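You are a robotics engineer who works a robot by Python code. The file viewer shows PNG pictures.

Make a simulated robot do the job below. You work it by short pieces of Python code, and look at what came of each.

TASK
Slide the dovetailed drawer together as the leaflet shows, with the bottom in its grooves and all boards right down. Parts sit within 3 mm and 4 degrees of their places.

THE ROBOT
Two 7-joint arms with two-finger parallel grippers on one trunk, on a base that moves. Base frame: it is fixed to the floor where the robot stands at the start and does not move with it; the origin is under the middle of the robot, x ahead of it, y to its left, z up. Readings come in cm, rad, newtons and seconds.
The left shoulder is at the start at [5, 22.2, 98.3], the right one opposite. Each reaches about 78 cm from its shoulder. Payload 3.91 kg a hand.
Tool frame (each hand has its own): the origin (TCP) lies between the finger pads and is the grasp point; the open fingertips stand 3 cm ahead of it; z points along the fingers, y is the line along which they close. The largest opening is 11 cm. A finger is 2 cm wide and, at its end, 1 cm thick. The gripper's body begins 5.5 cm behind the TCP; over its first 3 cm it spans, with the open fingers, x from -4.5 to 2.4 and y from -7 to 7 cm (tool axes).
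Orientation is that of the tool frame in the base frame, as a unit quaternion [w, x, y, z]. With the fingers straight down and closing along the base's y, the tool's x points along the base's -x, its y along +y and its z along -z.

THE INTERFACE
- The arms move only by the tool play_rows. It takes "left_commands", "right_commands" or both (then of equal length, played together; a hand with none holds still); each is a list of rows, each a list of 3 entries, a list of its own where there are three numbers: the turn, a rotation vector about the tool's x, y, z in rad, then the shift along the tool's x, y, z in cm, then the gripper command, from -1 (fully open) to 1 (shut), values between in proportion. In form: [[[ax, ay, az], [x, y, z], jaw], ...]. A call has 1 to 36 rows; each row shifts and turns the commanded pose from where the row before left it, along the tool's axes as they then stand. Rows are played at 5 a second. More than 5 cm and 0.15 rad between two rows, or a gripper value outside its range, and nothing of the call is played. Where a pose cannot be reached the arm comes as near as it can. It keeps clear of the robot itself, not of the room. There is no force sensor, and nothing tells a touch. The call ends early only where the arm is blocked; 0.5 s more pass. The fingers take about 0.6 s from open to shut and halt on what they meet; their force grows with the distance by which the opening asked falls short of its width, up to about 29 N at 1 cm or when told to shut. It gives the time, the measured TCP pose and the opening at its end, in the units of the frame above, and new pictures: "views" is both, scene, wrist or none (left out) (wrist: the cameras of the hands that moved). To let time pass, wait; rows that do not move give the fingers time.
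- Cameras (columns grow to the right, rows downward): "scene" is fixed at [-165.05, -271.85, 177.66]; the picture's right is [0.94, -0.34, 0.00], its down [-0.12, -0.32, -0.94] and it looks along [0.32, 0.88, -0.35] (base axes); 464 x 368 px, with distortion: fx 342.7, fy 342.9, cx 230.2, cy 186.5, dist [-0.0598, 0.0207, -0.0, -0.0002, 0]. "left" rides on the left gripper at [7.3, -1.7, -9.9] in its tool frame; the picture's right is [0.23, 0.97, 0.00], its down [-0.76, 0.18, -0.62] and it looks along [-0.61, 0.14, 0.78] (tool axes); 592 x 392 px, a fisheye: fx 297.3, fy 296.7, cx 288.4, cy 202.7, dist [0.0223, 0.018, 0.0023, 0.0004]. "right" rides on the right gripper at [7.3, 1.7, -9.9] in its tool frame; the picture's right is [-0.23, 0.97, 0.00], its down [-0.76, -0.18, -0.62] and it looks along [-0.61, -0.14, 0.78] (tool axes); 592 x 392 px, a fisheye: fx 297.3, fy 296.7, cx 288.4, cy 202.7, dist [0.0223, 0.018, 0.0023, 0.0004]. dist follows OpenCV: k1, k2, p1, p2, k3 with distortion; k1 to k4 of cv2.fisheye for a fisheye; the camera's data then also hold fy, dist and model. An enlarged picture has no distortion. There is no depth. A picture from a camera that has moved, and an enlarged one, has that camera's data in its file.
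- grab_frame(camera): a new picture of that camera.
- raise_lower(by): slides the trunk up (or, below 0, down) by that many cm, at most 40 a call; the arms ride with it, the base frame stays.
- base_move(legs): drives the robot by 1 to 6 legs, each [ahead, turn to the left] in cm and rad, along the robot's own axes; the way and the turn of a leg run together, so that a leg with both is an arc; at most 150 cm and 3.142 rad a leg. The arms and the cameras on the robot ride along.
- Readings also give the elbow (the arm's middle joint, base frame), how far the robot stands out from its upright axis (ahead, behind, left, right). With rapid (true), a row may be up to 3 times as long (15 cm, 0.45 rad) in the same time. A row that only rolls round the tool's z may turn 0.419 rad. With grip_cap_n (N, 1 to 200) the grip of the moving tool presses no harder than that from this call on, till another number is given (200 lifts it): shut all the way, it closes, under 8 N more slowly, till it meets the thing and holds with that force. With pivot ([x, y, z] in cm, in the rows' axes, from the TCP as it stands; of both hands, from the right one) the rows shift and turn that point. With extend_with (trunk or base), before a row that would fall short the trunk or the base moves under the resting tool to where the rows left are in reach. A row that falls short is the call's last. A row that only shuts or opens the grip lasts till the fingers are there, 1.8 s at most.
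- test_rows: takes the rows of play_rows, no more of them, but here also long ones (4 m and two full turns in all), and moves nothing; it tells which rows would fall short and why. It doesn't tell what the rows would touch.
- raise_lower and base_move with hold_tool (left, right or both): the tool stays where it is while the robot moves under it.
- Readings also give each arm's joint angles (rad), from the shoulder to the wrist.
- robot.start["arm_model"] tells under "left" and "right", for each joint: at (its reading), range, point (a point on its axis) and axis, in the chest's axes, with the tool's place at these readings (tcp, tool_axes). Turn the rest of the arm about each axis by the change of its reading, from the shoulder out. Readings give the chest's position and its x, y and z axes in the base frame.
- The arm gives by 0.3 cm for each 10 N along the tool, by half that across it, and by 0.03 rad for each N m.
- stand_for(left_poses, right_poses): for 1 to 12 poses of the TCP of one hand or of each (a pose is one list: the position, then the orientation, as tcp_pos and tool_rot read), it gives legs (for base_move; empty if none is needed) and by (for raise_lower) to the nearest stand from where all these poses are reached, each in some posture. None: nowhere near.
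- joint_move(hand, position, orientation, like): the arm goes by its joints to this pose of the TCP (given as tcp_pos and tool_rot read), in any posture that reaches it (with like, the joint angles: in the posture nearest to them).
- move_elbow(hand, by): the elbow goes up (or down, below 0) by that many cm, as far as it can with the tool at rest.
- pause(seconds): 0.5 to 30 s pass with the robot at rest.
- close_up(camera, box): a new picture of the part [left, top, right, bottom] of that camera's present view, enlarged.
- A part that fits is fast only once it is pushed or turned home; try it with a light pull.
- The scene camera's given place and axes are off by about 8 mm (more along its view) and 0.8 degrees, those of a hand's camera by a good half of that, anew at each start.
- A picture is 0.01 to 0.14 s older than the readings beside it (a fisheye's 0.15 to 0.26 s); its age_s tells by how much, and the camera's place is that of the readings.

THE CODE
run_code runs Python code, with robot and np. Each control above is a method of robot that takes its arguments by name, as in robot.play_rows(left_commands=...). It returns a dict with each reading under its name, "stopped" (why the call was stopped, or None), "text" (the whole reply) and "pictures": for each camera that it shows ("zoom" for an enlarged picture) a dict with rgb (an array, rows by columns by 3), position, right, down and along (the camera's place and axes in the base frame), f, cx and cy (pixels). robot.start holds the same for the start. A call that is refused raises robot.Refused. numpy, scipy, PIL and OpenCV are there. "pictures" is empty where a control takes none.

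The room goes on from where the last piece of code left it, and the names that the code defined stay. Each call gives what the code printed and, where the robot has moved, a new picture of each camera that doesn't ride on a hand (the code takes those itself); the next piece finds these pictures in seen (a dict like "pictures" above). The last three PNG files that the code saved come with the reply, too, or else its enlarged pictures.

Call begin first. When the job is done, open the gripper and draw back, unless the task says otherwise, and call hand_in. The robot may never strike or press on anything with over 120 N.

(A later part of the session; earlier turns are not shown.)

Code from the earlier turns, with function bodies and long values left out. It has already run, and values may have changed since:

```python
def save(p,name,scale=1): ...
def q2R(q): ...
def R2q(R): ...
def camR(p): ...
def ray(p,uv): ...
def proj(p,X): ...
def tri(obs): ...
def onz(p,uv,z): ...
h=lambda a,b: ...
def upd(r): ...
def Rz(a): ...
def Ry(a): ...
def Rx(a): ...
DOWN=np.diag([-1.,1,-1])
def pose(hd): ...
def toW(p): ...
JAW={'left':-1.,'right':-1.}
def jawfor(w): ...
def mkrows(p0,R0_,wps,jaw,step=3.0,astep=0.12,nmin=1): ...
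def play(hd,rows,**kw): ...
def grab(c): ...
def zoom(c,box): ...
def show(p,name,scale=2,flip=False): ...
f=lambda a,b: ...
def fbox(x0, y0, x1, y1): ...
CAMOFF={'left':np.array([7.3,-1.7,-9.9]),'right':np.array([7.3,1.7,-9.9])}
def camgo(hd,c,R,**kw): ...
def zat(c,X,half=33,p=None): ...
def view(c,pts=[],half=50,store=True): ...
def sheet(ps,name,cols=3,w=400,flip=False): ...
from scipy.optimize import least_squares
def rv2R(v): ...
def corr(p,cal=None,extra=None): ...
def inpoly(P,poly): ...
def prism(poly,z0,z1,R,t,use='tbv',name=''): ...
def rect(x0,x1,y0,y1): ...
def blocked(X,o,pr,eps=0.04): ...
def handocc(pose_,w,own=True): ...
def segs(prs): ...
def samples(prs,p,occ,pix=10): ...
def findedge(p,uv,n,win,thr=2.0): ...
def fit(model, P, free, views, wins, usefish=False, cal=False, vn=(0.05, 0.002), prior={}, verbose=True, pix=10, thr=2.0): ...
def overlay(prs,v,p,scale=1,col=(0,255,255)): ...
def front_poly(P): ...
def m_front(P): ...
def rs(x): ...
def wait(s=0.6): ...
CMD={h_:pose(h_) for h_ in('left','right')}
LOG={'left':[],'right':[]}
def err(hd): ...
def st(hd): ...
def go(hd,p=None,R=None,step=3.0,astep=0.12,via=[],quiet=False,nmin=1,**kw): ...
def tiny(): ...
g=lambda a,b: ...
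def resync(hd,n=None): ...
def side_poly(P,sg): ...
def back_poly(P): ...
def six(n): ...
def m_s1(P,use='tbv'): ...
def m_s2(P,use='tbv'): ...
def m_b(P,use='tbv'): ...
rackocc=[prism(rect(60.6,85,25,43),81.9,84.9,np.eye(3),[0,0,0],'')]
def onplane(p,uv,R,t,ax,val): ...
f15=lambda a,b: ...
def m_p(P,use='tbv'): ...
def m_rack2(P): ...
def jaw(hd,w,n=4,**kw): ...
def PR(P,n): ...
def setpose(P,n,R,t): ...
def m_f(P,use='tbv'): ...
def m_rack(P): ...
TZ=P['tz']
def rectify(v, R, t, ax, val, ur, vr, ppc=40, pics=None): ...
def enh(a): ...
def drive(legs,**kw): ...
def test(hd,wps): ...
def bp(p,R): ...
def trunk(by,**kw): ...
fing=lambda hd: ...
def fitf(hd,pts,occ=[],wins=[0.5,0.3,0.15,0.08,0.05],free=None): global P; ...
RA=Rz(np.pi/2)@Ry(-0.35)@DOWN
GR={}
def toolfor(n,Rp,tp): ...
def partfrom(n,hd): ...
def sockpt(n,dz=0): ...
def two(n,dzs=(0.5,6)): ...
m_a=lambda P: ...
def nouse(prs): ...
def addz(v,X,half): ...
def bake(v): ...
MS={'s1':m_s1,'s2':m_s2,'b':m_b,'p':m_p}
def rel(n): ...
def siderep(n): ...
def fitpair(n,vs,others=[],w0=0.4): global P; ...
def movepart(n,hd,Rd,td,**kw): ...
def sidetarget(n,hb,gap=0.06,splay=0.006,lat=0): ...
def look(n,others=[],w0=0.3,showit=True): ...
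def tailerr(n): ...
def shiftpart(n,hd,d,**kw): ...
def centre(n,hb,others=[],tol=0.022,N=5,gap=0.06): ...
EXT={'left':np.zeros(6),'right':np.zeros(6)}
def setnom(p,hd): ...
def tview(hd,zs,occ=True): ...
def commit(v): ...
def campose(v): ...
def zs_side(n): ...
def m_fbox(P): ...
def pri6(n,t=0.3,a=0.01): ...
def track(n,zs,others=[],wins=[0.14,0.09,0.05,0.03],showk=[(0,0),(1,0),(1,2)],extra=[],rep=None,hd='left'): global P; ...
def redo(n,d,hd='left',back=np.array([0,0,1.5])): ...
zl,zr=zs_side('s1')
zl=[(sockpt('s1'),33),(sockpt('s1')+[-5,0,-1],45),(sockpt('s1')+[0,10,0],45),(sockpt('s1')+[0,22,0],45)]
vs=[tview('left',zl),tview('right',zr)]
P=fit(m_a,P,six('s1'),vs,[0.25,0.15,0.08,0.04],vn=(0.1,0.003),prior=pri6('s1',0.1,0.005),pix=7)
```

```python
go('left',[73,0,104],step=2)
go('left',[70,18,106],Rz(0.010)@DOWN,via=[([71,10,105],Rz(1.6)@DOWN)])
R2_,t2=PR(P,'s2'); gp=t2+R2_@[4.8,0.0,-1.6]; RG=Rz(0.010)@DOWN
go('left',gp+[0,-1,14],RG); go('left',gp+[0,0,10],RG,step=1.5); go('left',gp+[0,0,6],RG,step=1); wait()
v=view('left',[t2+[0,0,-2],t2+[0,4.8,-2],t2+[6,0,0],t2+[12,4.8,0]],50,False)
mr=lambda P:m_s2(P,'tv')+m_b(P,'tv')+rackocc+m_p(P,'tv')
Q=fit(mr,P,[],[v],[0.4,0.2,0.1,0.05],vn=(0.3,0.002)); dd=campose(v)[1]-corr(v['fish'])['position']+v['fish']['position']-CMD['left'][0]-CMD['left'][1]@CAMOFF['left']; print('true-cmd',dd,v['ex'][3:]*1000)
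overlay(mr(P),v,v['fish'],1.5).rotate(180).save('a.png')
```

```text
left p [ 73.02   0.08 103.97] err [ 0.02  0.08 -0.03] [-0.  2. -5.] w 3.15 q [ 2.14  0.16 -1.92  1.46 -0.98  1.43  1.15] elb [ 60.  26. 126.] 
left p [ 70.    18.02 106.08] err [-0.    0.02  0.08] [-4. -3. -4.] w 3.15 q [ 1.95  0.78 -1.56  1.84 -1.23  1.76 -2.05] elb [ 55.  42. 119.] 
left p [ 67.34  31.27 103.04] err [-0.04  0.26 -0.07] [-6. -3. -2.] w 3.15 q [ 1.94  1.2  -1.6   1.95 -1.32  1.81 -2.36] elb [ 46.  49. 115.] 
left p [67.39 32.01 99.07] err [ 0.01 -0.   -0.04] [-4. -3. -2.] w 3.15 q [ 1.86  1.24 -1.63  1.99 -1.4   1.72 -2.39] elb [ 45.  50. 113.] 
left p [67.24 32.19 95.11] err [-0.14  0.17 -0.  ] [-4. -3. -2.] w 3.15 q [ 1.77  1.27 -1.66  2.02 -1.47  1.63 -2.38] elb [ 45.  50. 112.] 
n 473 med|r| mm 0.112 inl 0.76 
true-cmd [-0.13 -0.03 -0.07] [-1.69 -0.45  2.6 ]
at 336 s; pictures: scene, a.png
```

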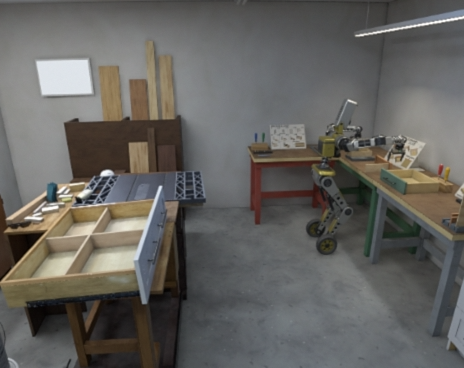

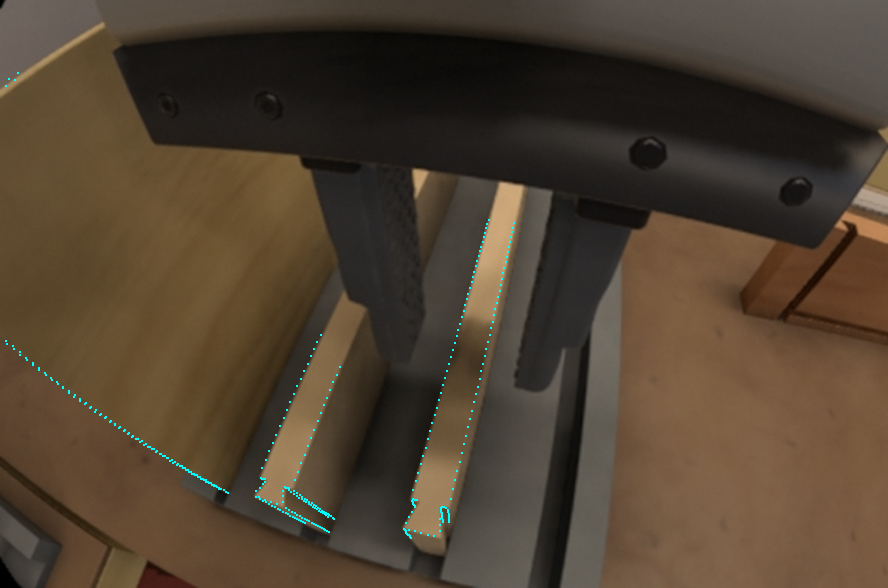

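```python
upd(robot.move_elbow(hand='left',by=7)); st('left')
gp=gp+[0.1,0,0]
go('left',gp+[0,0,5],RG,step=1); go('left',gp,RG,step=1)
jaw('left',0,5)
go('left',gp+[0,0,4],RG,step=0.6); go('left',gp+[0,0,13.5],RG,step=1.5); wait()
show(grab('left'),'a.png',1.5,True)
GR['s2']=(RG.T@R2_,RG.T@(t2-gp+[0.1,0,0]))
```

```text
left p [67.29 32.15 95.13] err [-0.09  0.14  0.02] [-4. -3. -4.] w 3.15 q [ 2.4   1.15 -2.42  2.02 -1.32  1.38 -2.43] elb [ 44.  49. 119.] 
left p [67.5  32.04 94.2 ] err [0.03 0.03 0.09] [-4. -3. -2.] w 3.15 q [ 2.33  1.16 -2.37  2.02 -1.35  1.37 -2.42] elb [ 45.  49. 119.] 
left p [67.41 32.01 89.14] err [-0.07 -0.01  0.03] [-4. -1. -2.] w 3.15 q [ 2.09  1.2  -2.25  2.02 -1.48  1.32 -2.4 ] elb [ 45.  50. 115.] 
left p [67.41 32.   89.16] err [-0.07 -0.02  0.05] [-4. -3. -2.] w 1.16 q [ 2.09  1.2  -2.25  2.02 -1.48  1.32 -2.39] elb [ 45.  50. 115.] 
left p [67.61 32.02 93.26] err [0.13 0.01 0.15] [-4. -1. -2.] w 1.16 q [ 2.08  1.22 -2.11  2.02 -1.44  1.45 -2.4 ] elb [ 45.  50. 115.] 
left p [ 67.54  32.04 102.66] err [0.06 0.03 0.05] [-4.  1. -4.] w 1.16 q [ 2.22  1.19 -1.96  1.95 -1.28  1.69 -2.42] elb [ 45.  50. 117.]
at 346 s; pictures: scene, a.png
```

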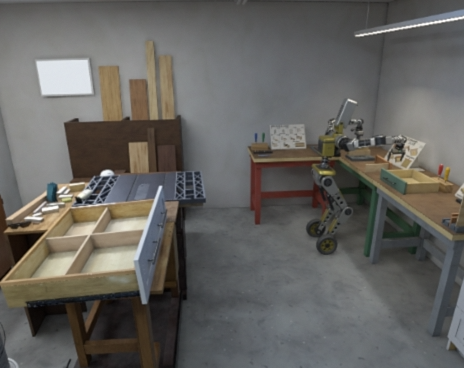

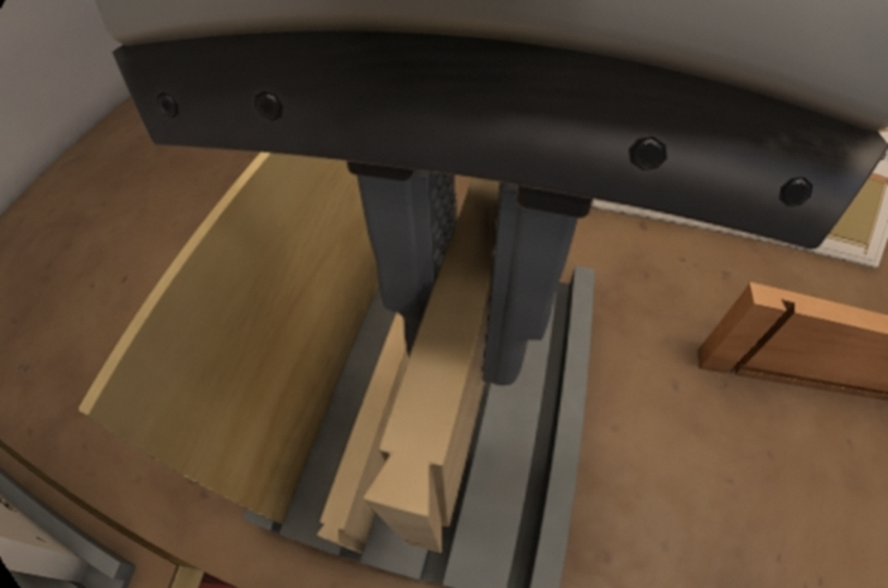

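```python
go('left',[72,12,103.5],RG,step=2)
go('left',[73,10,103.5],Rz(np.pi-0.003)@DOWN,via=[([73,10,103.5],Rz(1.6)@DOWN)],astep=0.1)
go('left',*toolfor('s2',*sidetarget('s2',P['FH']+3,gap=0.06,splay=0.008)),step=2)
go('left',*toolfor('s2',*sidetarget('s2',P['FH']+1.2,gap=0.06,splay=0.008)),step=0.3)
camgo('right',[75,-13,106],RA,step=2); wait()
partfrom('s2','left')
EXT['left']=np.zeros(6); EXT['right']=np.zeros(6)
def zs_side(n):
    R_,t_=PR(P,n); sg=1 if n=='s1' else -1
    return ([(sockpt(n),33),(t_+R_@[0.3,0,0],45),(sockpt(n)+[0,8*sg,0],45),(sockpt(n)+[0,-2.5*sg,0],33),(sockpt(n)+[0,20*sg,0],45)],
            [(sockpt(n,0.5),33),(t_+R_@[0,0,-2.5],45),(sockpt(n,-6),45),(t_+R_@[19,0,-5],60),(t_+R_@[7,0,-6],50),(sockpt(n)+[0,-9,0],50),(sockpt(n)+[0,-17,0],50)])
zl,zr=zs_side('s2'); vl=tview('left',zl); vr=tview('right',zr)
m_a=lambda P:m_f(P)+m_s1(P)+m_s2(P)
sheet([overlay(m_a(P),v,v['fish'],1.5) for v in(vl,vr)],'a.png',2,888,True)
sheet([overlay(m_a(P),v,p) for v,p in [(vl,vl['pics'][0]),(vr,vr['pics'][0]),(vr,vr['pics'][2])]],'b.png',3,592,True)
```

```text
left p [ 71.83  11.84 103.48] err [-0.17 -0.16 -0.02] [-4.  1. -2.] w 1.16 q [ 2.13  0.56 -1.88  1.74 -1.11  1.5  -2.05] elb [ 57.  37. 124.] 
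left p [ 73.04  10.08 103.61] err [0.04 0.08 0.11] [-1.  4. -1.] w 1.16 q [ 2.35  0.37 -2.22  1.66 -0.84  1.29  0.93] elb [ 55.  32. 129.] 
left p [ 74.98  11.91 100.53] err [-0.01  0.15  0.09] [ 2.  4. -3.] w 1.16 q [ 2.25  0.41 -2.21  1.63 -0.95  1.27  0.9 ] elb [ 57.  33. 127.] 
left p [74.81 11.83 98.62] err [-0.19  0.07 -0.02] [ 2.  2. -3.] w 1.16 q [ 2.22  0.41 -2.22  1.66 -0.98  1.23  0.92] elb [ 57.  33. 127.] 
right p [76.62 -2.82 99.06] err [-0.08 -0.07 -0.14] [ 1. -3. -1.] w 10.98 q [ 2.04  0.42 -2.    1.57 -0.93  1.07  2.51] elb [ 60. -33. 122.]
at 361 s; pictures: scene, a.png, b.png
```

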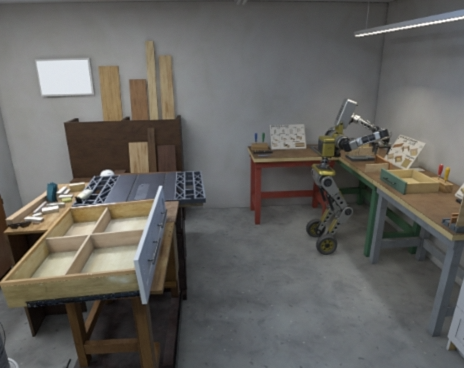

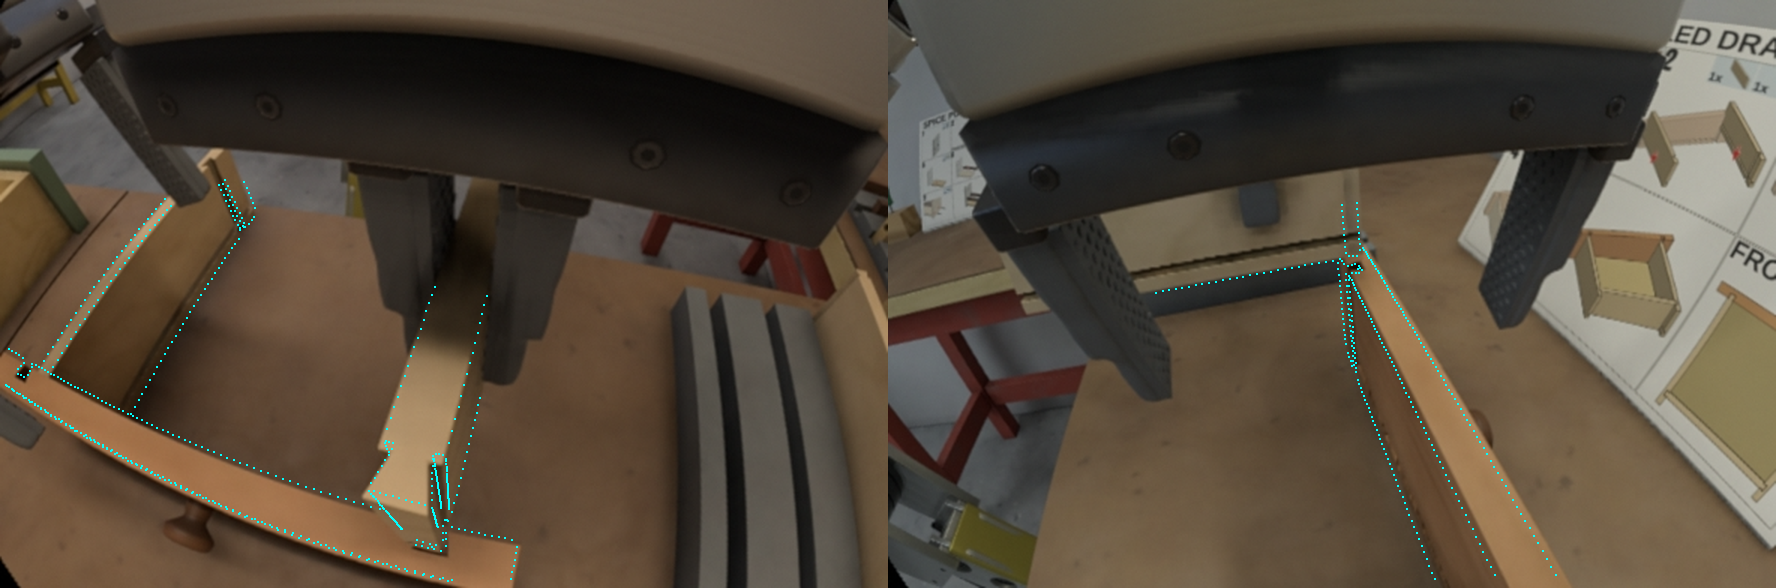

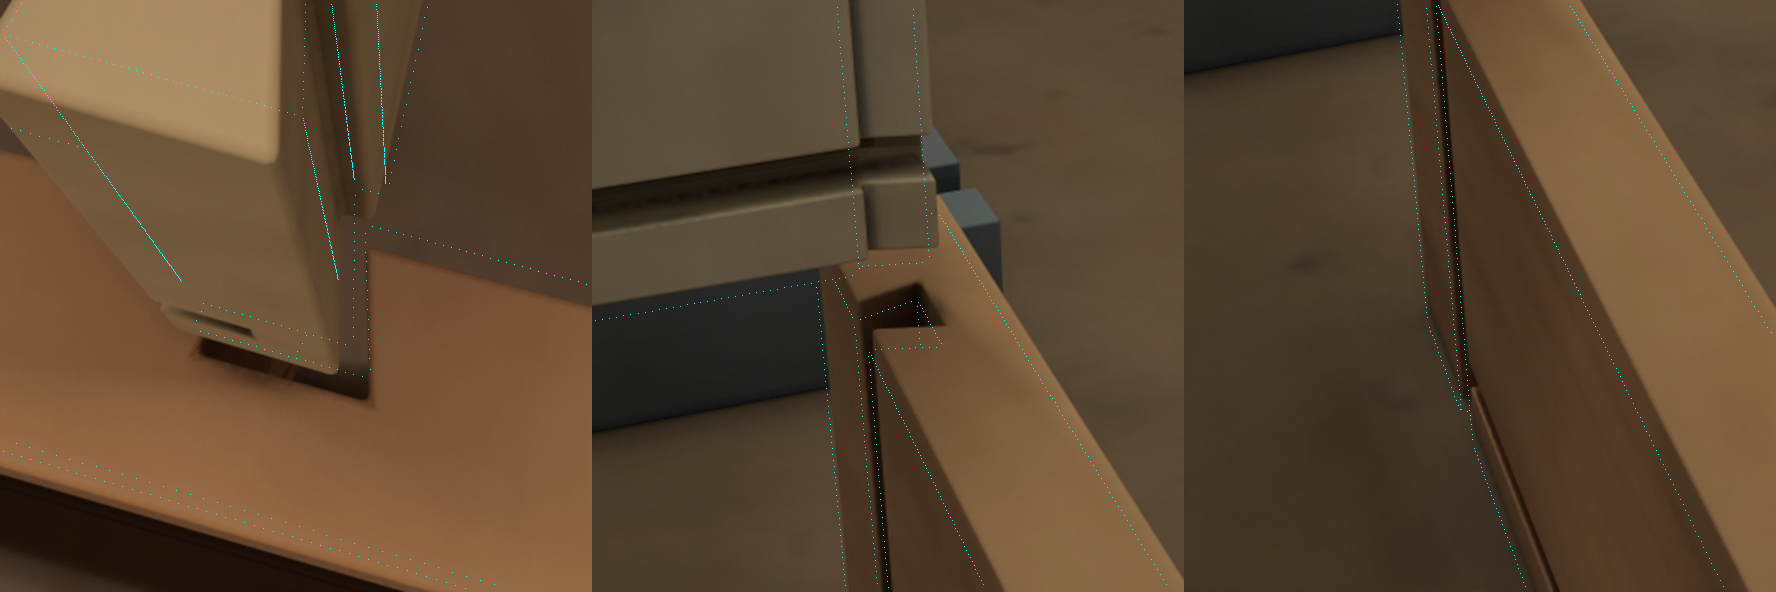

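```python
P['G0'],P['G1']=1.02,1.63
def line(a,b,z0,z1,R,t): return prism([a,b],z0,z1,R,t,'tb')
def m_f(P,use='tbv'):
    R,t=PR(P,'f'); y=P['Fs']-P['Fn']/2-0.1
    return [prism(front_poly(P),0,P['FH'],R,t,use),line((0.004,-y),(0.004,y),P['G0'],P['G1'],R,t)]
def m_side(P,n,sg,use):
    R,t=PR(P,n); y=sg*(P['ST']/2+0.004); H=P['SH']
    return [prism(side_poly(P,sg),-H,0,R,t,use),line((0.1,y),(P['Sx']-0.5,y),P['G0']-H,P['G1']-H,R,t),line((P['Sx']+0.5,y),(P['SL']-0.05,y),P['G0']-H,P['G1']-H,R,t)]
def m_s1(P,use='tbv'): return m_side(P,'s1',-1,use)
def m_s2(P,use='tbv'): return m_side(P,'s2',1,use)
MS.update(s1=m_s1,s2=m_s2)
def seed_view(v,k,muv,ruv):
    pc=corr(v['pics'][k],None,v['ex']); a=ray(pc,g(*muv))[1]@camR(pc); b=ray(pc,g(*ruv))[1]@camR(pc)
    v['ex'][3:]+=np.cross(b,a); bake(v)
def seed_part(n,obs,t=0.4,a=0.008):
    R_,t_=PR(P,n)
    def rs(x):
        o=[]
        for v,k,Xl,uv in obs:
            pc=corr(v['pics'][k],None,v['ex']); o+=list((proj(pc,rv2R(x[3:])@R_@np.array(Xl,float)+t_+x[:3])[0]-g(*uv))/3)
        return np.r_[o,x[:3]/t,x[3:]/a]
    s=least_squares(rs,np.zeros(6)); print('seed',np.round(s.x,3).tolist(),np.round(s.fun[:-6]*3,1)); setpose(P,n,rv2R(s.x[3:])@R_,t_+s.x[:3])
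seed_view(vl,0,(368,377),(370,399)); seed_view(vr,0,(869,351),(873,330))
for v in(vl,vr):
    fit(lambda P:m_f(P)+m_s1(P)+nouse(m_s2(P)),P,[],[v],[0.2,0.12,0.08,0.04],vn=(0.2,0.003)); bake(v)
Sd,Sw,SH,ST=P['Sd'],P['Sw'],P['SH'],P['ST']
seed_part('s2',[(vl,0,[-Sd,-Sw/2,0],(275,163)),(vl,0,[-Sd,-Sw/2,-SH],(338,374)),(vr,0,[0,ST/2,-SH],(865,258)),(vr,0,[-Sd,Sw/2,-SH],(937,246))])
P=fit(m_a,P,six('s2')+six('s1'),[vl,vr],[0.12,0.08,0.05,0.03],vn=(0.1,0.003),prior={**pri6('s2'),**pri6('s1',0.03,0.005)},pix=7); siderep('s2'); siderep('s1')
commit(vl);commit(vr); print(np.round(EXT['left'],3).tolist(),np.round(EXT['right'],3).tolist())
sheet([overlay(m_a(P),v,p) for v,p in [(vl,vl['pics'][0]),(vl,vl['pics'][3]),(vl,vl['pics'][4]),(vr,vr['pics'][0]),(vr,vr['pics'][2]),(vr,vr['pics'][3])]],'b.png',3,592,True)
```

```text
n 514 med|r| mm 0.033 inl 0.94 
n 1531 med|r| mm 0.029 inl 0.92 
seed [0.061, -0.136, 0.018, 0.003, 0.004, -0.003] [-0.3  0.2 -0.6  1.4 -3.2  0.  -1.2 -0.1]
n 4610 med|r| mm 0.038 inl 0.98 s2x=79.846(0.003) s2y=11.534(0.008) s2z=100.183(0.005) s2yaw=-0.008(0.001) s2pit=-0.002(0.001) s2rol=-0.001(0.001) s1x=79.729(0.030) s1y=-11.987(0.024) s1z=89.834(0.019) s1yaw=-0.006(0.004) s1pit=-0.001(0.003) s1rol=-0.004(0.002)
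s2 tail bottom (gap,lat,z) [0.028, 0.157, 10.275] top [0.009, 0.174, 18.263] dado top [19.458, -0.21, 18.309] rot mrad [ -2.1  -2.3 -19.3]
s1 tail bottom (gap,lat,z) [0.054, -0.009, -0.072] top [0.056, 0.011, 7.915] dado top [19.508, -0.093, 7.912] rot mrad [-2.4  0.2 -5.2]
[0.094, 0.08, 0.035, -0.004, -0.006, 0.001] [0.173, -0.374, -0.181, -0.004, -0.004, -0.002]
at 361 s; pictures: b.png
```

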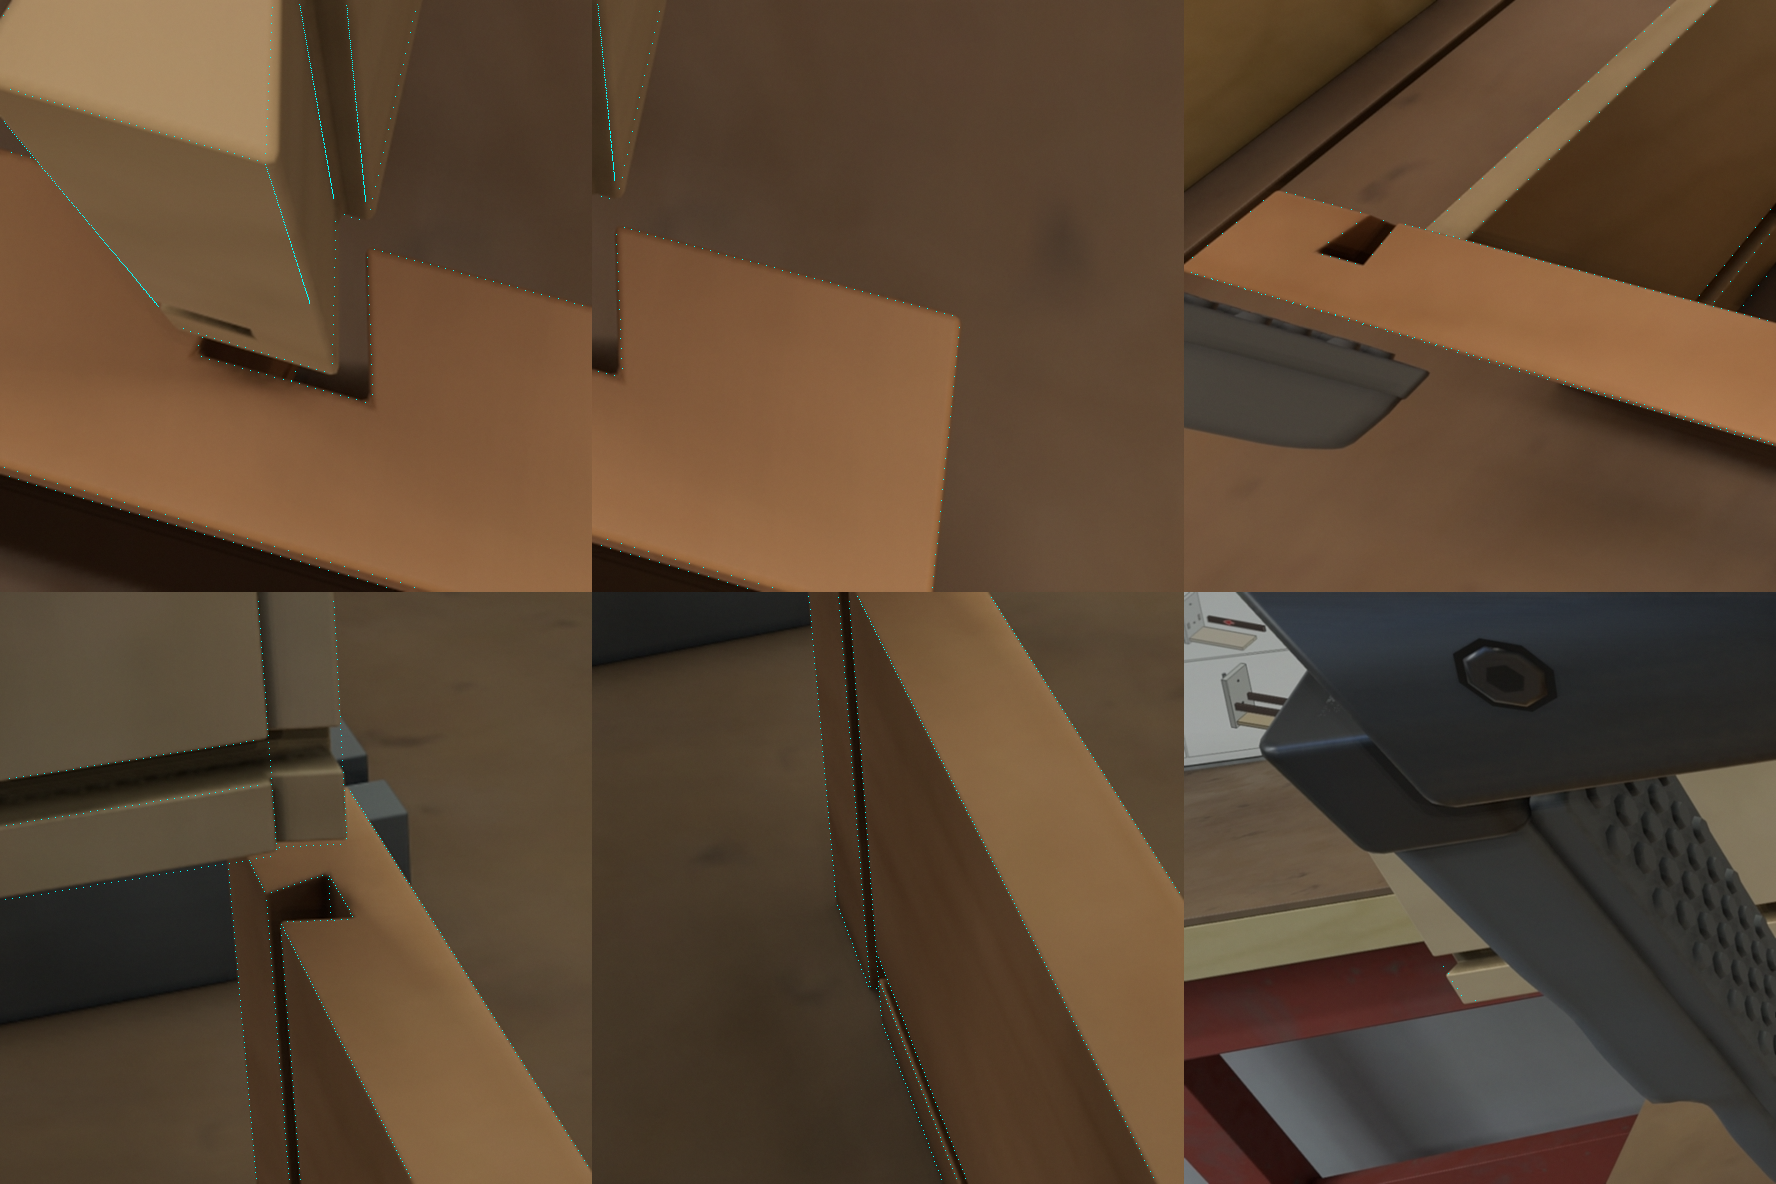

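```python
P.update(SH=7.94,BH=7.94,G0=0.98,G1=1.59)
Rd,td=sidetarget('s2',P['FH']+0.25,gap=0.055,splay=0.012)
movepart('s2','left',Rd,td+[0,0,1.8],step=0.7,quiet=True); movepart('s2','left',Rd,td,step=0.25); wait()
vs=track('s2',zs_side('s2'),['s1'],wins=[0.18,0.1,0.06,0.03])
```

```text
left p [74.83 11.93 97.89] err [-0.12  0.04  0.21] [-1. -0. -4.] w 1.16 q [ 2.2   0.42 -2.23  1.66 -0.99  1.21  0.93] elb [ 58.  33. 126.] 
n 4785 med|r| mm 0.040 inl 0.99 s2x=79.891(0.002) s2y=11.637(0.007) s2z=99.321(0.005) s2yaw=0.006(0.001) s2pit=-0.001(0.000) s2rol=0.001(0.001)
s2 tail bottom (gap,lat,z) [-0.049, 0.04, 9.463] top [-0.035, 0.066, 17.403] dado top [19.417, -0.1, 17.37] rot mrad [-3.3  1.7 -8.3]
at 365 s; pictures: scene, b.png
```

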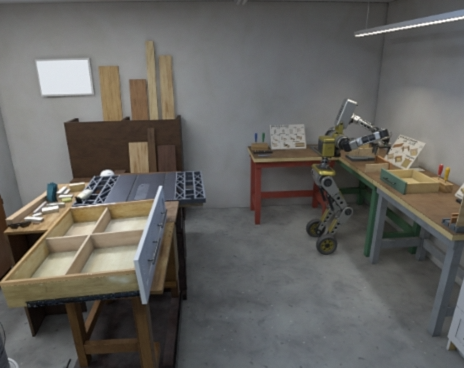

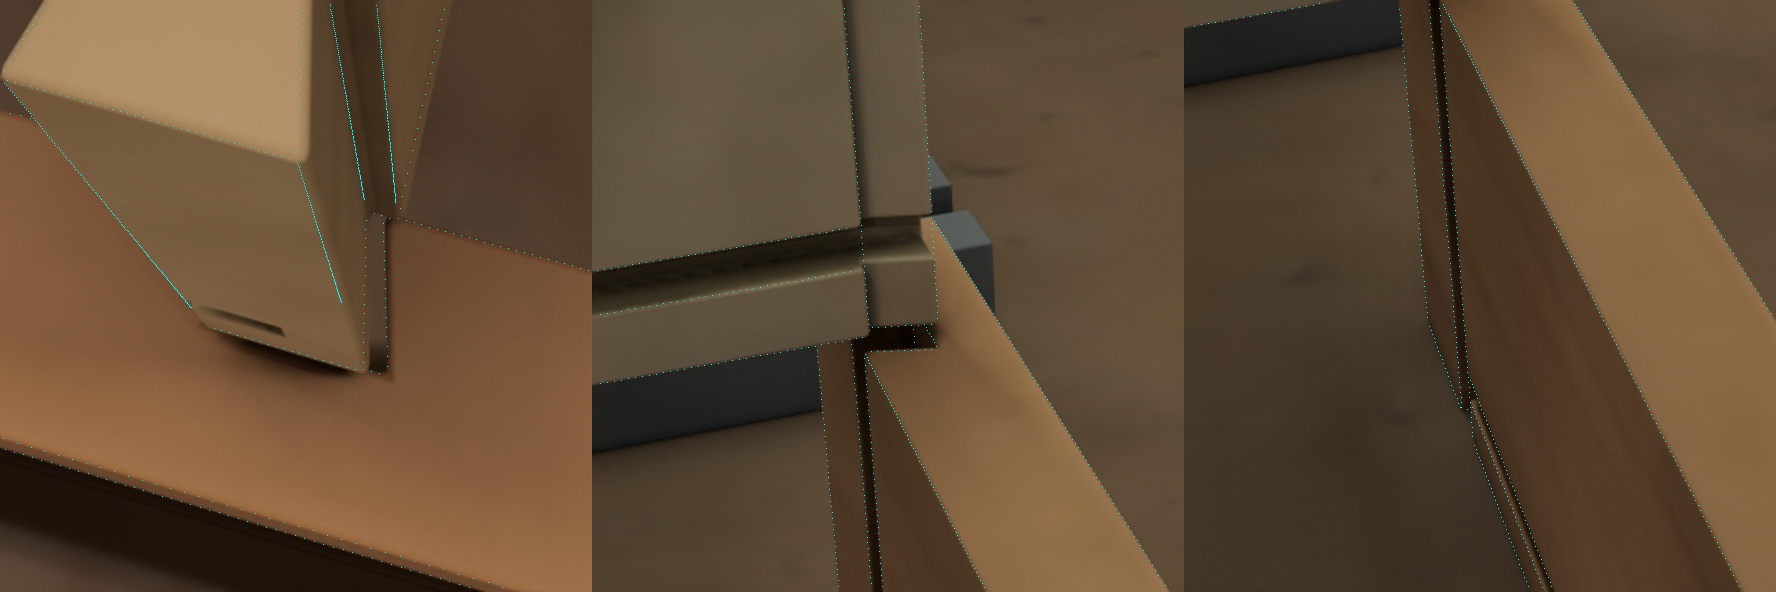

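```python
for i in range(4):
    e=np.array([0.065,0.005,P['FH']+0.2])-tailerr('s2'); print(e)
    if np.all(abs(e[:2])<[0.035,0.025]): break
    redo('s2',PR(P,'f')[0]@e); vs=track('s2',zs_side('s2'),['s1'])
```

```text
[ 0.11 -0.03 -0.13]
n 4857 med|r| mm 0.045 inl 0.99 s2x=79.759(0.002) s2y=11.792(0.007) s2z=99.179(0.005) s2yaw=0.000(0.001) s2pit=0.000(0.000) s2rol=-0.002(0.001)
s2 tail bottom (gap,lat,z) [0.094, -0.064, 9.321] top [0.096, -0.089, 17.261] dado top [19.548, -0.247, 17.254] rot mrad [ 3.1  0.3 -7.9]
[-0.03  0.07  0.01]
n 4881 med|r| mm 0.052 inl 0.98 s2x=79.793(0.002) s2y=11.702(0.006) s2z=99.111(0.005) s2yaw=-0.000(0.001) s2pit=0.001(0.000) s2rol=0.000(0.001)
s2 tail bottom (gap,lat,z) [0.048, 0.05, 9.253] top [0.063, 0.0, 17.193] dado top [19.515, -0.15, 17.154] rot mrad [ 6.3  1.9 -7.6]
[ 0.02 -0.05  0.08]
n 4857 med|r| mm 0.043 inl 0.98 s2x=79.859(0.002) s2y=11.749(0.006) s2z=99.280(0.005) s2yaw=-0.001(0.001) s2pit=0.000(0.000) s2rol=0.001(0.001)
s2 tail bottom (gap,lat,z) [-0.009, -0.011, 9.422] top [-0.003, -0.046, 17.362] dado top [19.448, -0.222, 17.348] rot mrad [ 4.5  0.7 -8.8]
[ 0.07  0.02 -0.09]
n 4882 med|r| mm 0.047 inl 0.99 s2x=79.763(0.002) s2y=11.660(0.006) s2z=99.143(0.005) s2yaw=0.001(0.001) s2pit=0.000(0.000) s2rol=0.000(0.001)
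s2 tail bottom (gap,lat,z) [0.089, 0.088, 9.284] top [0.093, 0.043, 17.224] dado top [19.544, -0.108, 17.215] rot mrad [ 5.7  0.4 -7.6]
at 377 s; pictures: scene, b.png
```

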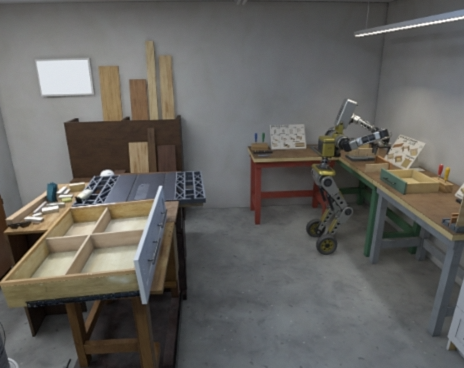

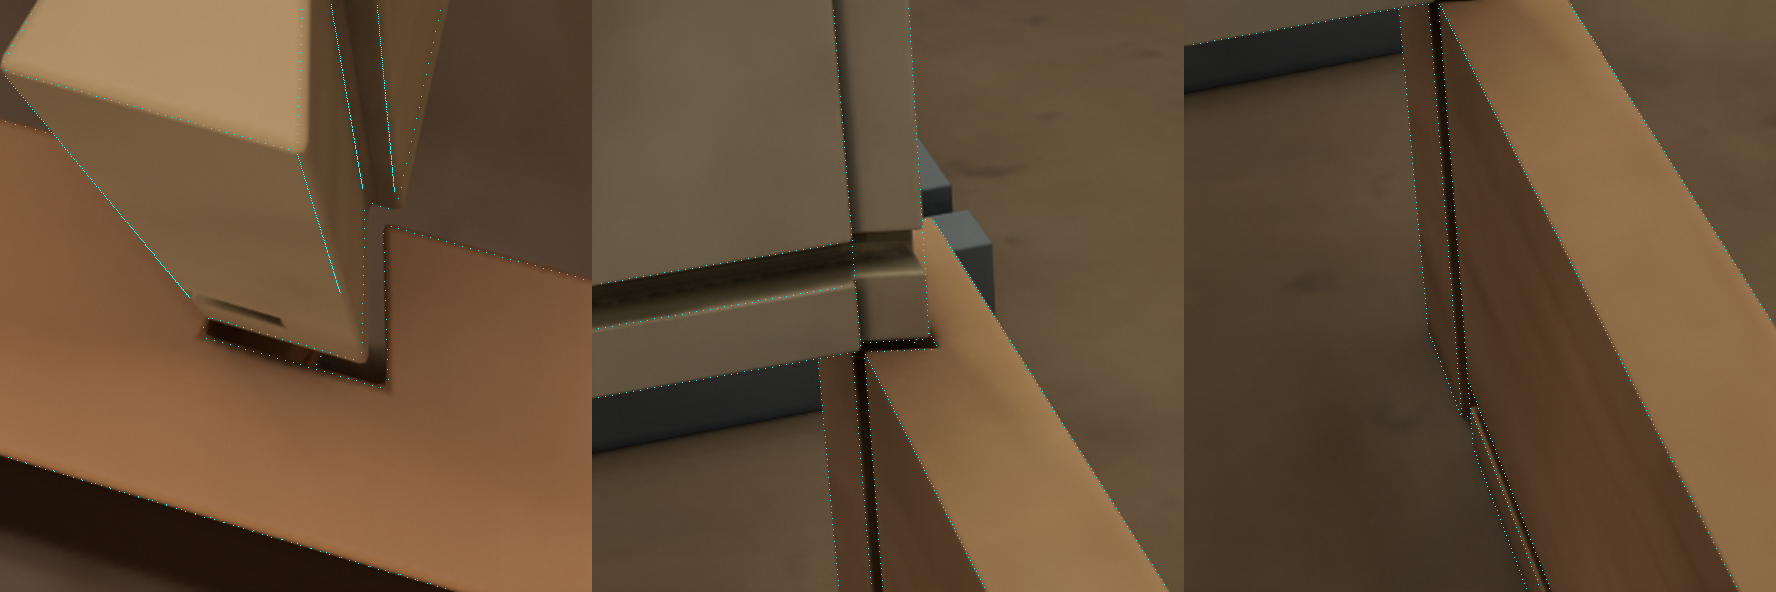

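```python
ok=False
for i in range(6):
    e=np.array([0.06,0.005,P['FH']+0.2])-tailerr('s2'); print(e)
    if abs(e[0])<0.045 and abs(e[1])<0.035: ok=True; break
    redo('s2',PR(P,'f')[0]@e*0.55); vs=track('s2',zs_side('s2'),['s1'])
if ok:
    shiftpart('s2','left',[0,0,P['FH']-0.4-tailerr('s2')[2]],step=0.12); wait(); vs=track('s2',zs_side('s2'),['s1'],wins=[0.25,0.15,0.06,0.03])
```

```text
[-0.03 -0.08  0.04]
n 4676 med|r| mm 0.047 inl 0.98 s2x=79.714(0.004) s2y=11.759(0.007) s2z=99.169(0.005) s2yaw=-0.000(0.001) s2pit=-0.001(0.000) s2rol=0.001(0.001)
s2 tail bottom (gap,lat,z) [0.14, -0.013, 9.311] top [0.142, -0.056, 17.251] dado top [19.594, -0.214, 17.244] rot mrad [ 5.4  0.3 -7.9]
[-0.08  0.02  0.02]
n 4867 med|r| mm 0.045 inl 0.98 s2x=79.849(0.002) s2y=11.761(0.007) s2z=99.151(0.005) s2yaw=-0.001(0.001) s2pit=0.000(0.000) s2rol=0.001(0.001)
s2 tail bottom (gap,lat,z) [-0.0, -0.022, 9.293] top [0.007, -0.058, 17.233] dado top [19.459, -0.227, 17.214] rot mrad [ 4.5  0.9 -8.5]
[0.06 0.03 0.04]
n 4876 med|r| mm 0.050 inl 0.99 s2x=79.783(0.002) s2y=11.778(0.006) s2z=99.204(0.005) s2yaw=-0.000(0.001) s2pit=0.000(0.000) s2rol=0.001(0.001)
s2 tail bottom (gap,lat,z) [0.06, -0.028, 9.346] top [0.073, -0.075, 17.286] dado top [19.525, -0.233, 17.253] rot mrad [ 6.   1.6 -7.9]
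[ 0.    0.03 -0.02]
left p [74.85 11.86 97.18] err [ 0.05 -0.04  0.21] [-1. -0. -2.] w 1.16 q [ 2.19  0.42 -2.22  1.67 -1.01  1.2   0.95] elb [ 58.  33. 125.] 
n 4925 med|r| mm 0.045 inl 0.99 s2x=79.781(0.002) s2y=11.759(0.006) s2z=98.609(0.004) s2yaw=-0.000(0.001) s2pit=0.001(0.000) s2rol=0.001(0.001)
s2 tail bottom (gap,lat,z) [0.066, -0.008, 8.75] top [0.075, -0.056, 16.69] dado top [19.527, -0.213, 16.668] rot mrad [ 6.   1.1 -7.9]
at 388 s; pictures: scene, b.png
```

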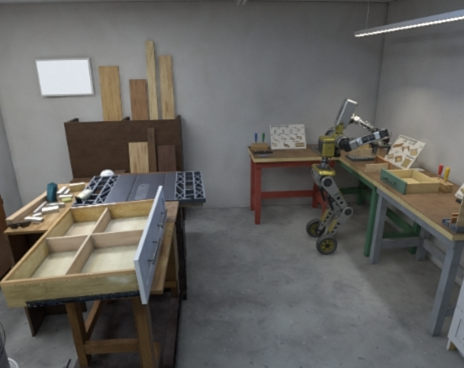

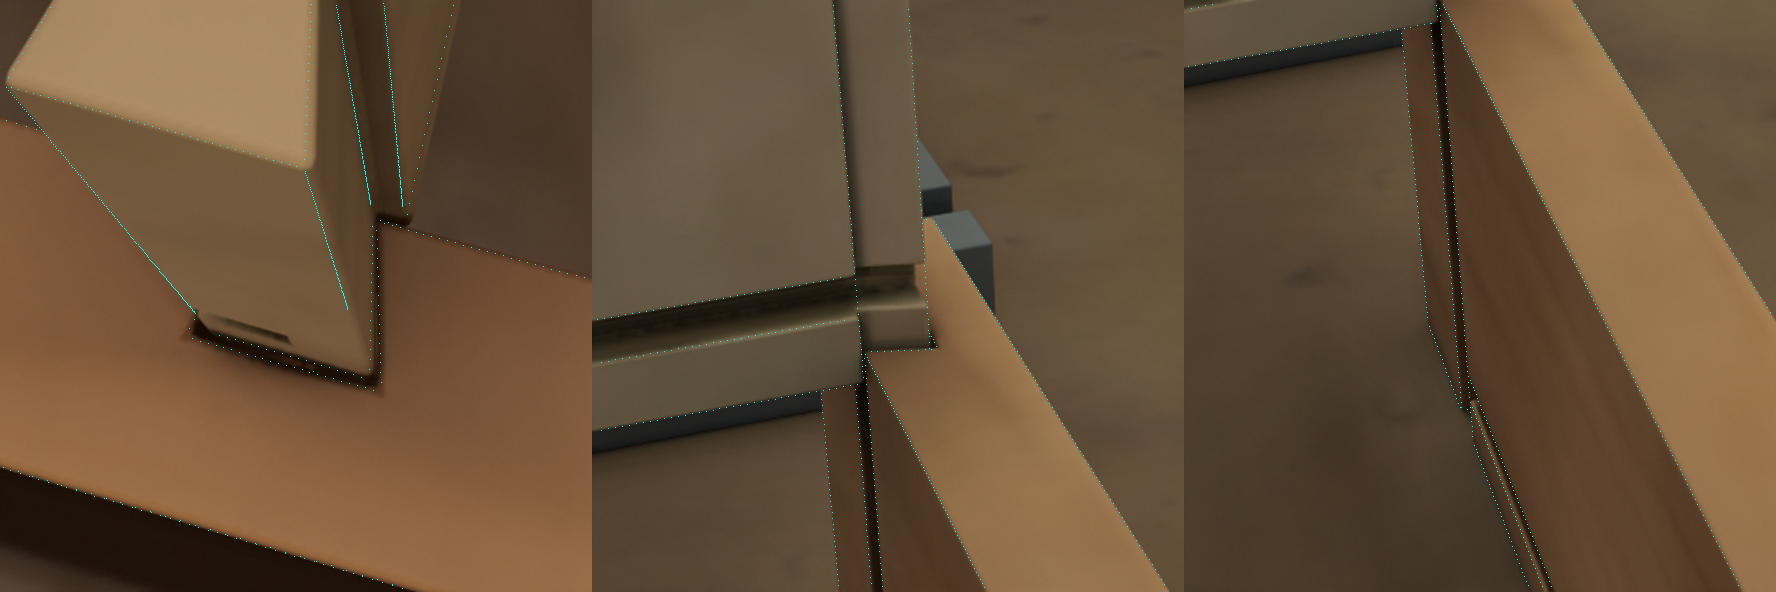

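```python
for dz in (1.6,2.3,2.5,1.8):
    e=np.array([0.06,0,0])-tailerr('s2'); e[2]=-dz; e[:2]=np.clip(e[:2]*0.5,-0.04,0.04)
    shiftpart('s2','left',PR(P,'f')[0]@e,step=0.25); wait(); z0=P['s2z']; vs=track('s2',zs_side('s2'),['s1'],wins=[0.2,0.12,0.06,0.03])
    if abs(err('left')[2])>0.45 or abs(P['s2z']-z0)>0.2: print('check'); break
```

```text
left p [74.81 11.85 95.57] err [ 0.01 -0.05  0.2 ] [-1. -0. -4.] w 1.16 q [ 2.16  0.42 -2.24  1.68 -1.04  1.16  0.96] elb [ 58.  33. 125.] 
n 5040 med|r| mm 0.052 inl 0.98 s2x=79.754(0.002) s2y=11.741(0.006) s2z=96.936(0.004) s2yaw=0.000(0.001) s2pit=-0.001(0.000) s2rol=0.002(0.001)
s2 tail bottom (gap,lat,z) [0.104, -0.003, 7.077] top [0.101, -0.038, 15.017] dado top [19.553, -0.201, 15.025] rot mrad [ 4.4 -0.4 -8.2]
left p [74.81 11.9  93.27] err [-0.02  0.    0.2 ] [-1. -0. -4.] w 1.16 q [ 2.09  0.43 -2.21  1.69 -1.12  1.15  1.  ] elb [ 59.  34. 123.] 
n 5091 med|r| mm 0.058 inl 0.98 s2x=79.782(0.002) s2y=11.720(0.004) s2z=94.655(0.004) s2yaw=0.001(0.001) s2pit=0.001(0.000) s2rol=0.006(0.001)
s2 tail bottom (gap,lat,z) [0.065, -0.011, 4.797] top [0.073, -0.018, 12.737] dado top [19.525, -0.16, 12.716] rot mrad [ 0.8  1.  -7.2]
left p [74.77 11.91 90.72] err [-0.07  0.02  0.15] [-1. -0. -4.] w 1.16 q [ 2.04  0.42 -2.23  1.7  -1.16  1.1   1.02] elb [ 60.  33. 122.] 
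n 4230 med|r| mm 0.050 inl 0.98 s2x=79.722(0.002) s2y=11.727(0.004) s2z=92.155(0.004) s2yaw=0.001(0.001) s2pit=0.000(0.000) s2rol=0.001(0.001)
s2 tail bottom (gap,lat,z) [0.13, -0.036, 2.296] top [0.133, -0.024, 10.236] dado top [19.585, -0.182, 10.229] rot mrad [-1.5  0.4 -7.9]
left p [74.98 11.87 88.93] err [ 0.11 -0.01  0.16] [-1. -0. -0.] w 1.16 q [ 2.    0.41 -2.25  1.69 -1.18  1.07  1.03] elb [ 60.  33. 121.] 
n 4403 med|r| mm 0.043 inl 0.97 s2x=79.789(0.003) s2y=11.689(0.003) s2z=90.338(0.005) s2yaw=-0.001(0.001) s2pit=0.001(0.000) s2rol=-0.003(0.001)
s2 tail bottom (gap,lat,z) [0.047, 0.007, 0.48] top [0.067, 0.014, 8.42] dado top [19.519, -0.125, 8.37] rot mrad [-0.9  2.5 -7. ]
at 399 s; pictures: scene, b.png
```

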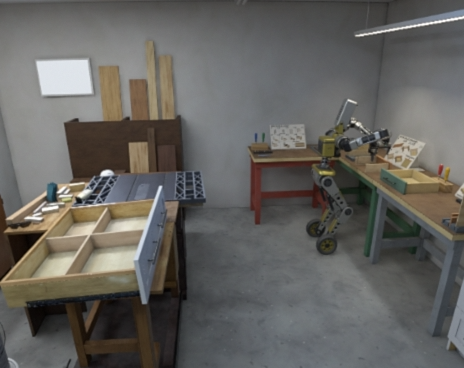

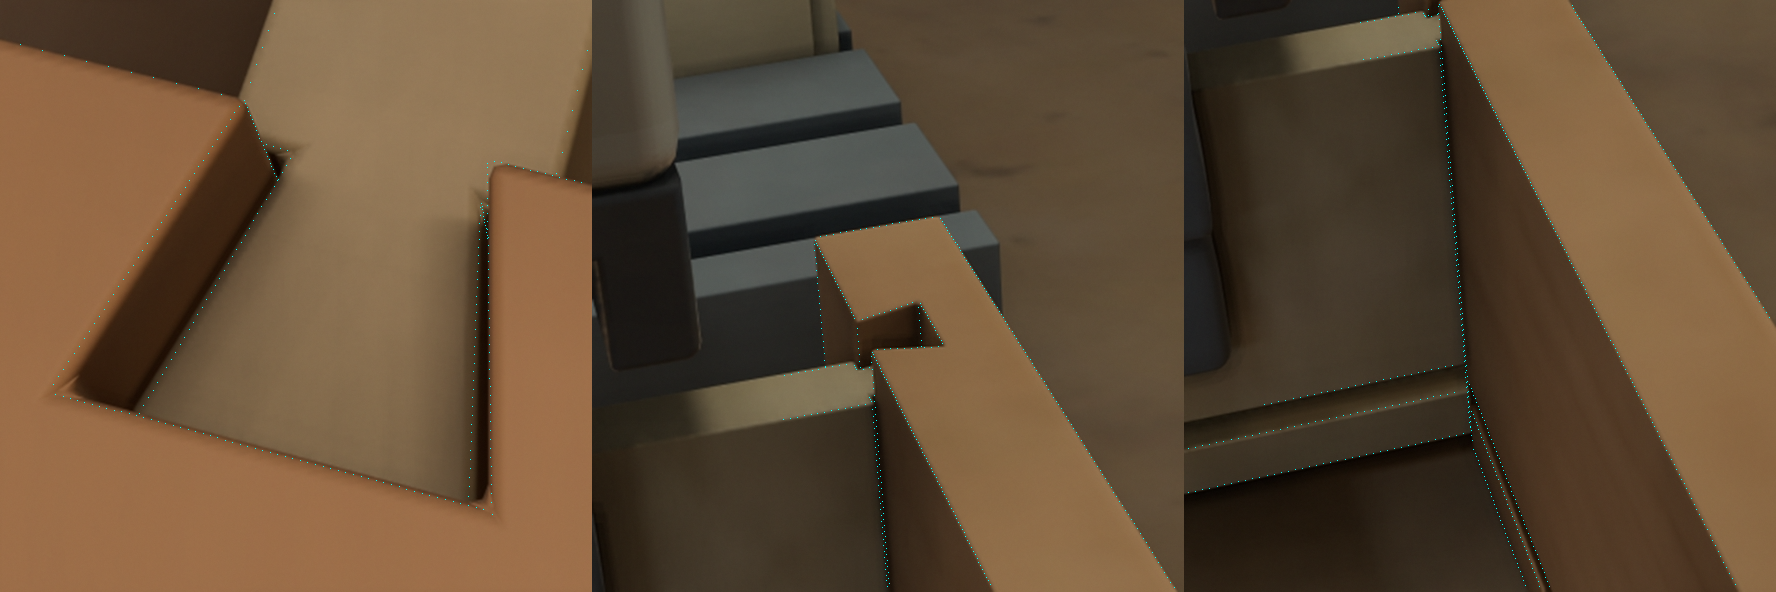

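```python
shiftpart('s2','left',[0.02,0,-0.58],step=0.1); wait(); P['s2z']=TZ+7.92
vs=track('s2',zs_side('s2'),['s1'],wins=[0.2,0.12,0.06,0.03])
jaw('left',1.8,3); jaw('left',3.2,3)
go('left',CMD['left'][0]+[0,0,8],step=0.8); wait()
```

```text
left p [74.86 11.84 88.43] err [-0.03 -0.03  0.24] [ 0.  4. -2.] w 1.16 q [ 1.96  0.43 -2.2   1.68 -1.23  1.1   1.04] elb [ 61.  33. 120.] 
n 4321 med|r| mm 0.047 inl 0.98 s2x=79.736(0.003) s2y=11.691(0.003) s2z=89.850(0.006) s2yaw=0.000(0.001) s2pit=0.004(0.000) s2rol=0.002(0.001)
s2 tail bottom (gap,lat,z) [0.135, -0.02, -0.01] top [0.12, 0.012, 7.93] dado top [19.572, -0.118, 7.969] rot mrad [-4.  -1.9 -6.5]
left p [74.87 11.84 88.07] err [-0.02 -0.04 -0.12] [ 0.  4. -2.] w 1.78 q [ 1.95  0.43 -2.2   1.68 -1.24  1.1   1.05] elb [ 60.  34. 120.] 
left p [74.87 11.84 88.08] err [-0.02 -0.04 -0.11] [ 0.  4. -2.] w 3.16 q [ 1.95  0.43 -2.2   1.68 -1.24  1.1   1.05] elb [ 60.  34. 120.] 
left p [74.87 11.94 96.3 ] err [-0.02  0.06  0.11] [ 0.  4. -2.] w 3.16 q [ 2.09  0.47 -2.11  1.68 -1.12  1.27  1.  ] elb [ 59.  34. 123.]
at 407 s; pictures: scene, b.png
```

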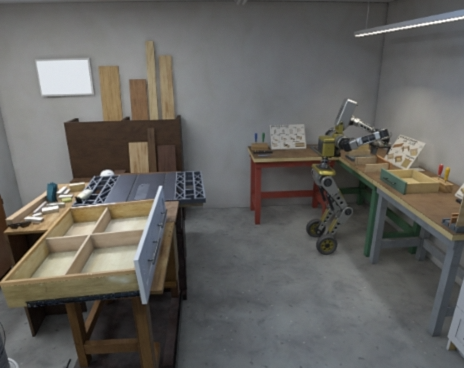

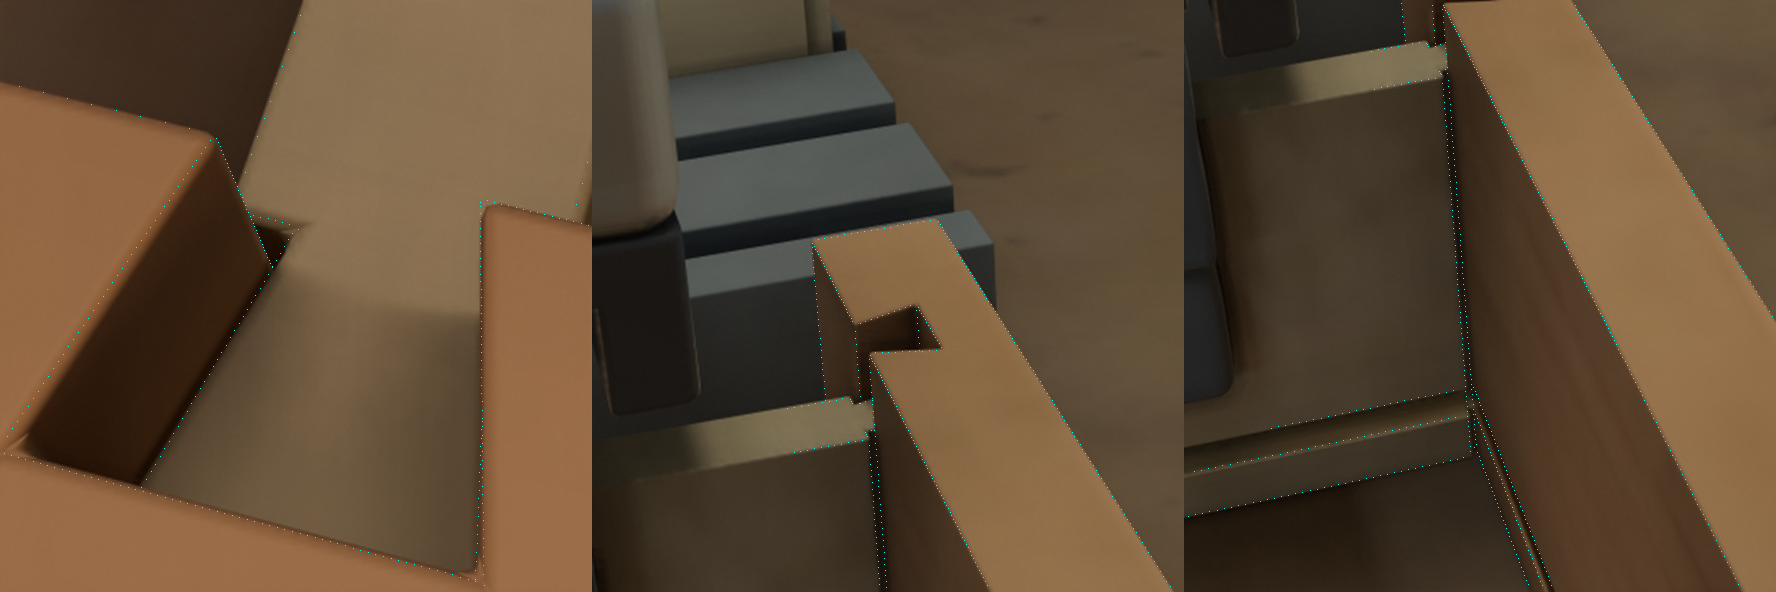

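```python
JAW['left']=-1
go('left',[72,16,104],step=2); go('left',[62,26,110],Rz(0.3)@DOWN,via=[([66,22,108],Rz(1.7)@DOWN)])
AP=[[80,-12,87],[80,12,87],[69,-12,87],[69,12,87],[59.5,-12,86],[59.5,12,86]]
AV=[]; LOG['right']=[]
camgo('right',[66,-22,112],Rz(np.pi/2)@Ry(0.1)@DOWN); wait(); AV.append(view('right',AP,45,False))
go('right',[68,-10,104],Rz(-np.pi)@DOWN,quiet=True)
camgo('right',[66,18,114],Rz(-np.pi/2)@Ry(0.1)@DOWN,quiet=True) if False else None
camgo('right',[68,4,116],Rz(-np.pi/2)@Ry(0.3)@DOWN); wait(); AV.append(view('right',AP,45,False))
camgo('right',[54,0,112],Ry(0.15)@DOWN); wait(); AV.append(view('right',AP,45,False))
print(np.mean(LOG['right'],0))
sheet([overlay(m_a(P),v,v['fish'],1) for v in AV],'a.png',3,592,True)
```

```text
left p [ 71.81  16.08 103.96] err [-0.19  0.08 -0.04] [-1. -2. -2.] w 10.97 q [ 2.26  0.64 -2.05  1.78 -1.05  1.44  0.96] elb [ 54.  38. 126.] 
left p [ 61.91  26.22 110.14] err [-0.09  0.22  0.14] [-4.  1. -7.] w 10.97 q [ 2.23  1.11 -1.64  2.06 -1.05  1.88 -1.84] elb [ 46.  48. 119.] 
right p [ 67.57 -15.66 101.4 ] err [-0.13  0.07 -0.02] [ 2. -1. -2.] w 10.98 q [ 2.37  0.61 -2.18  1.98 -1.05  1.36  2.67] elb [ 53. -37. 128.] 
right p [ 66.3   -0.17 104.21] err [-0.   -0.13 -0.17] [ 0. -6.  0.] w 10.98 q [ 1.94  0.48 -1.57  1.89 -1.17  1.33 -0.15] elb [ 60. -34. 120.] 
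right p [ 59.71  -1.92 100.95] err [-0.02 -0.22 -0.17] [-2. -5. -2.] w 10.98 q [ 1.79  0.36 -1.47  1.97 -1.16  1.65 -1.49] elb [ 63. -30. 117.] 
[-0.03 -0.08 -0.11 -0.54 -2.93 -0.52]
at 426 s; pictures: scene, a.png
```

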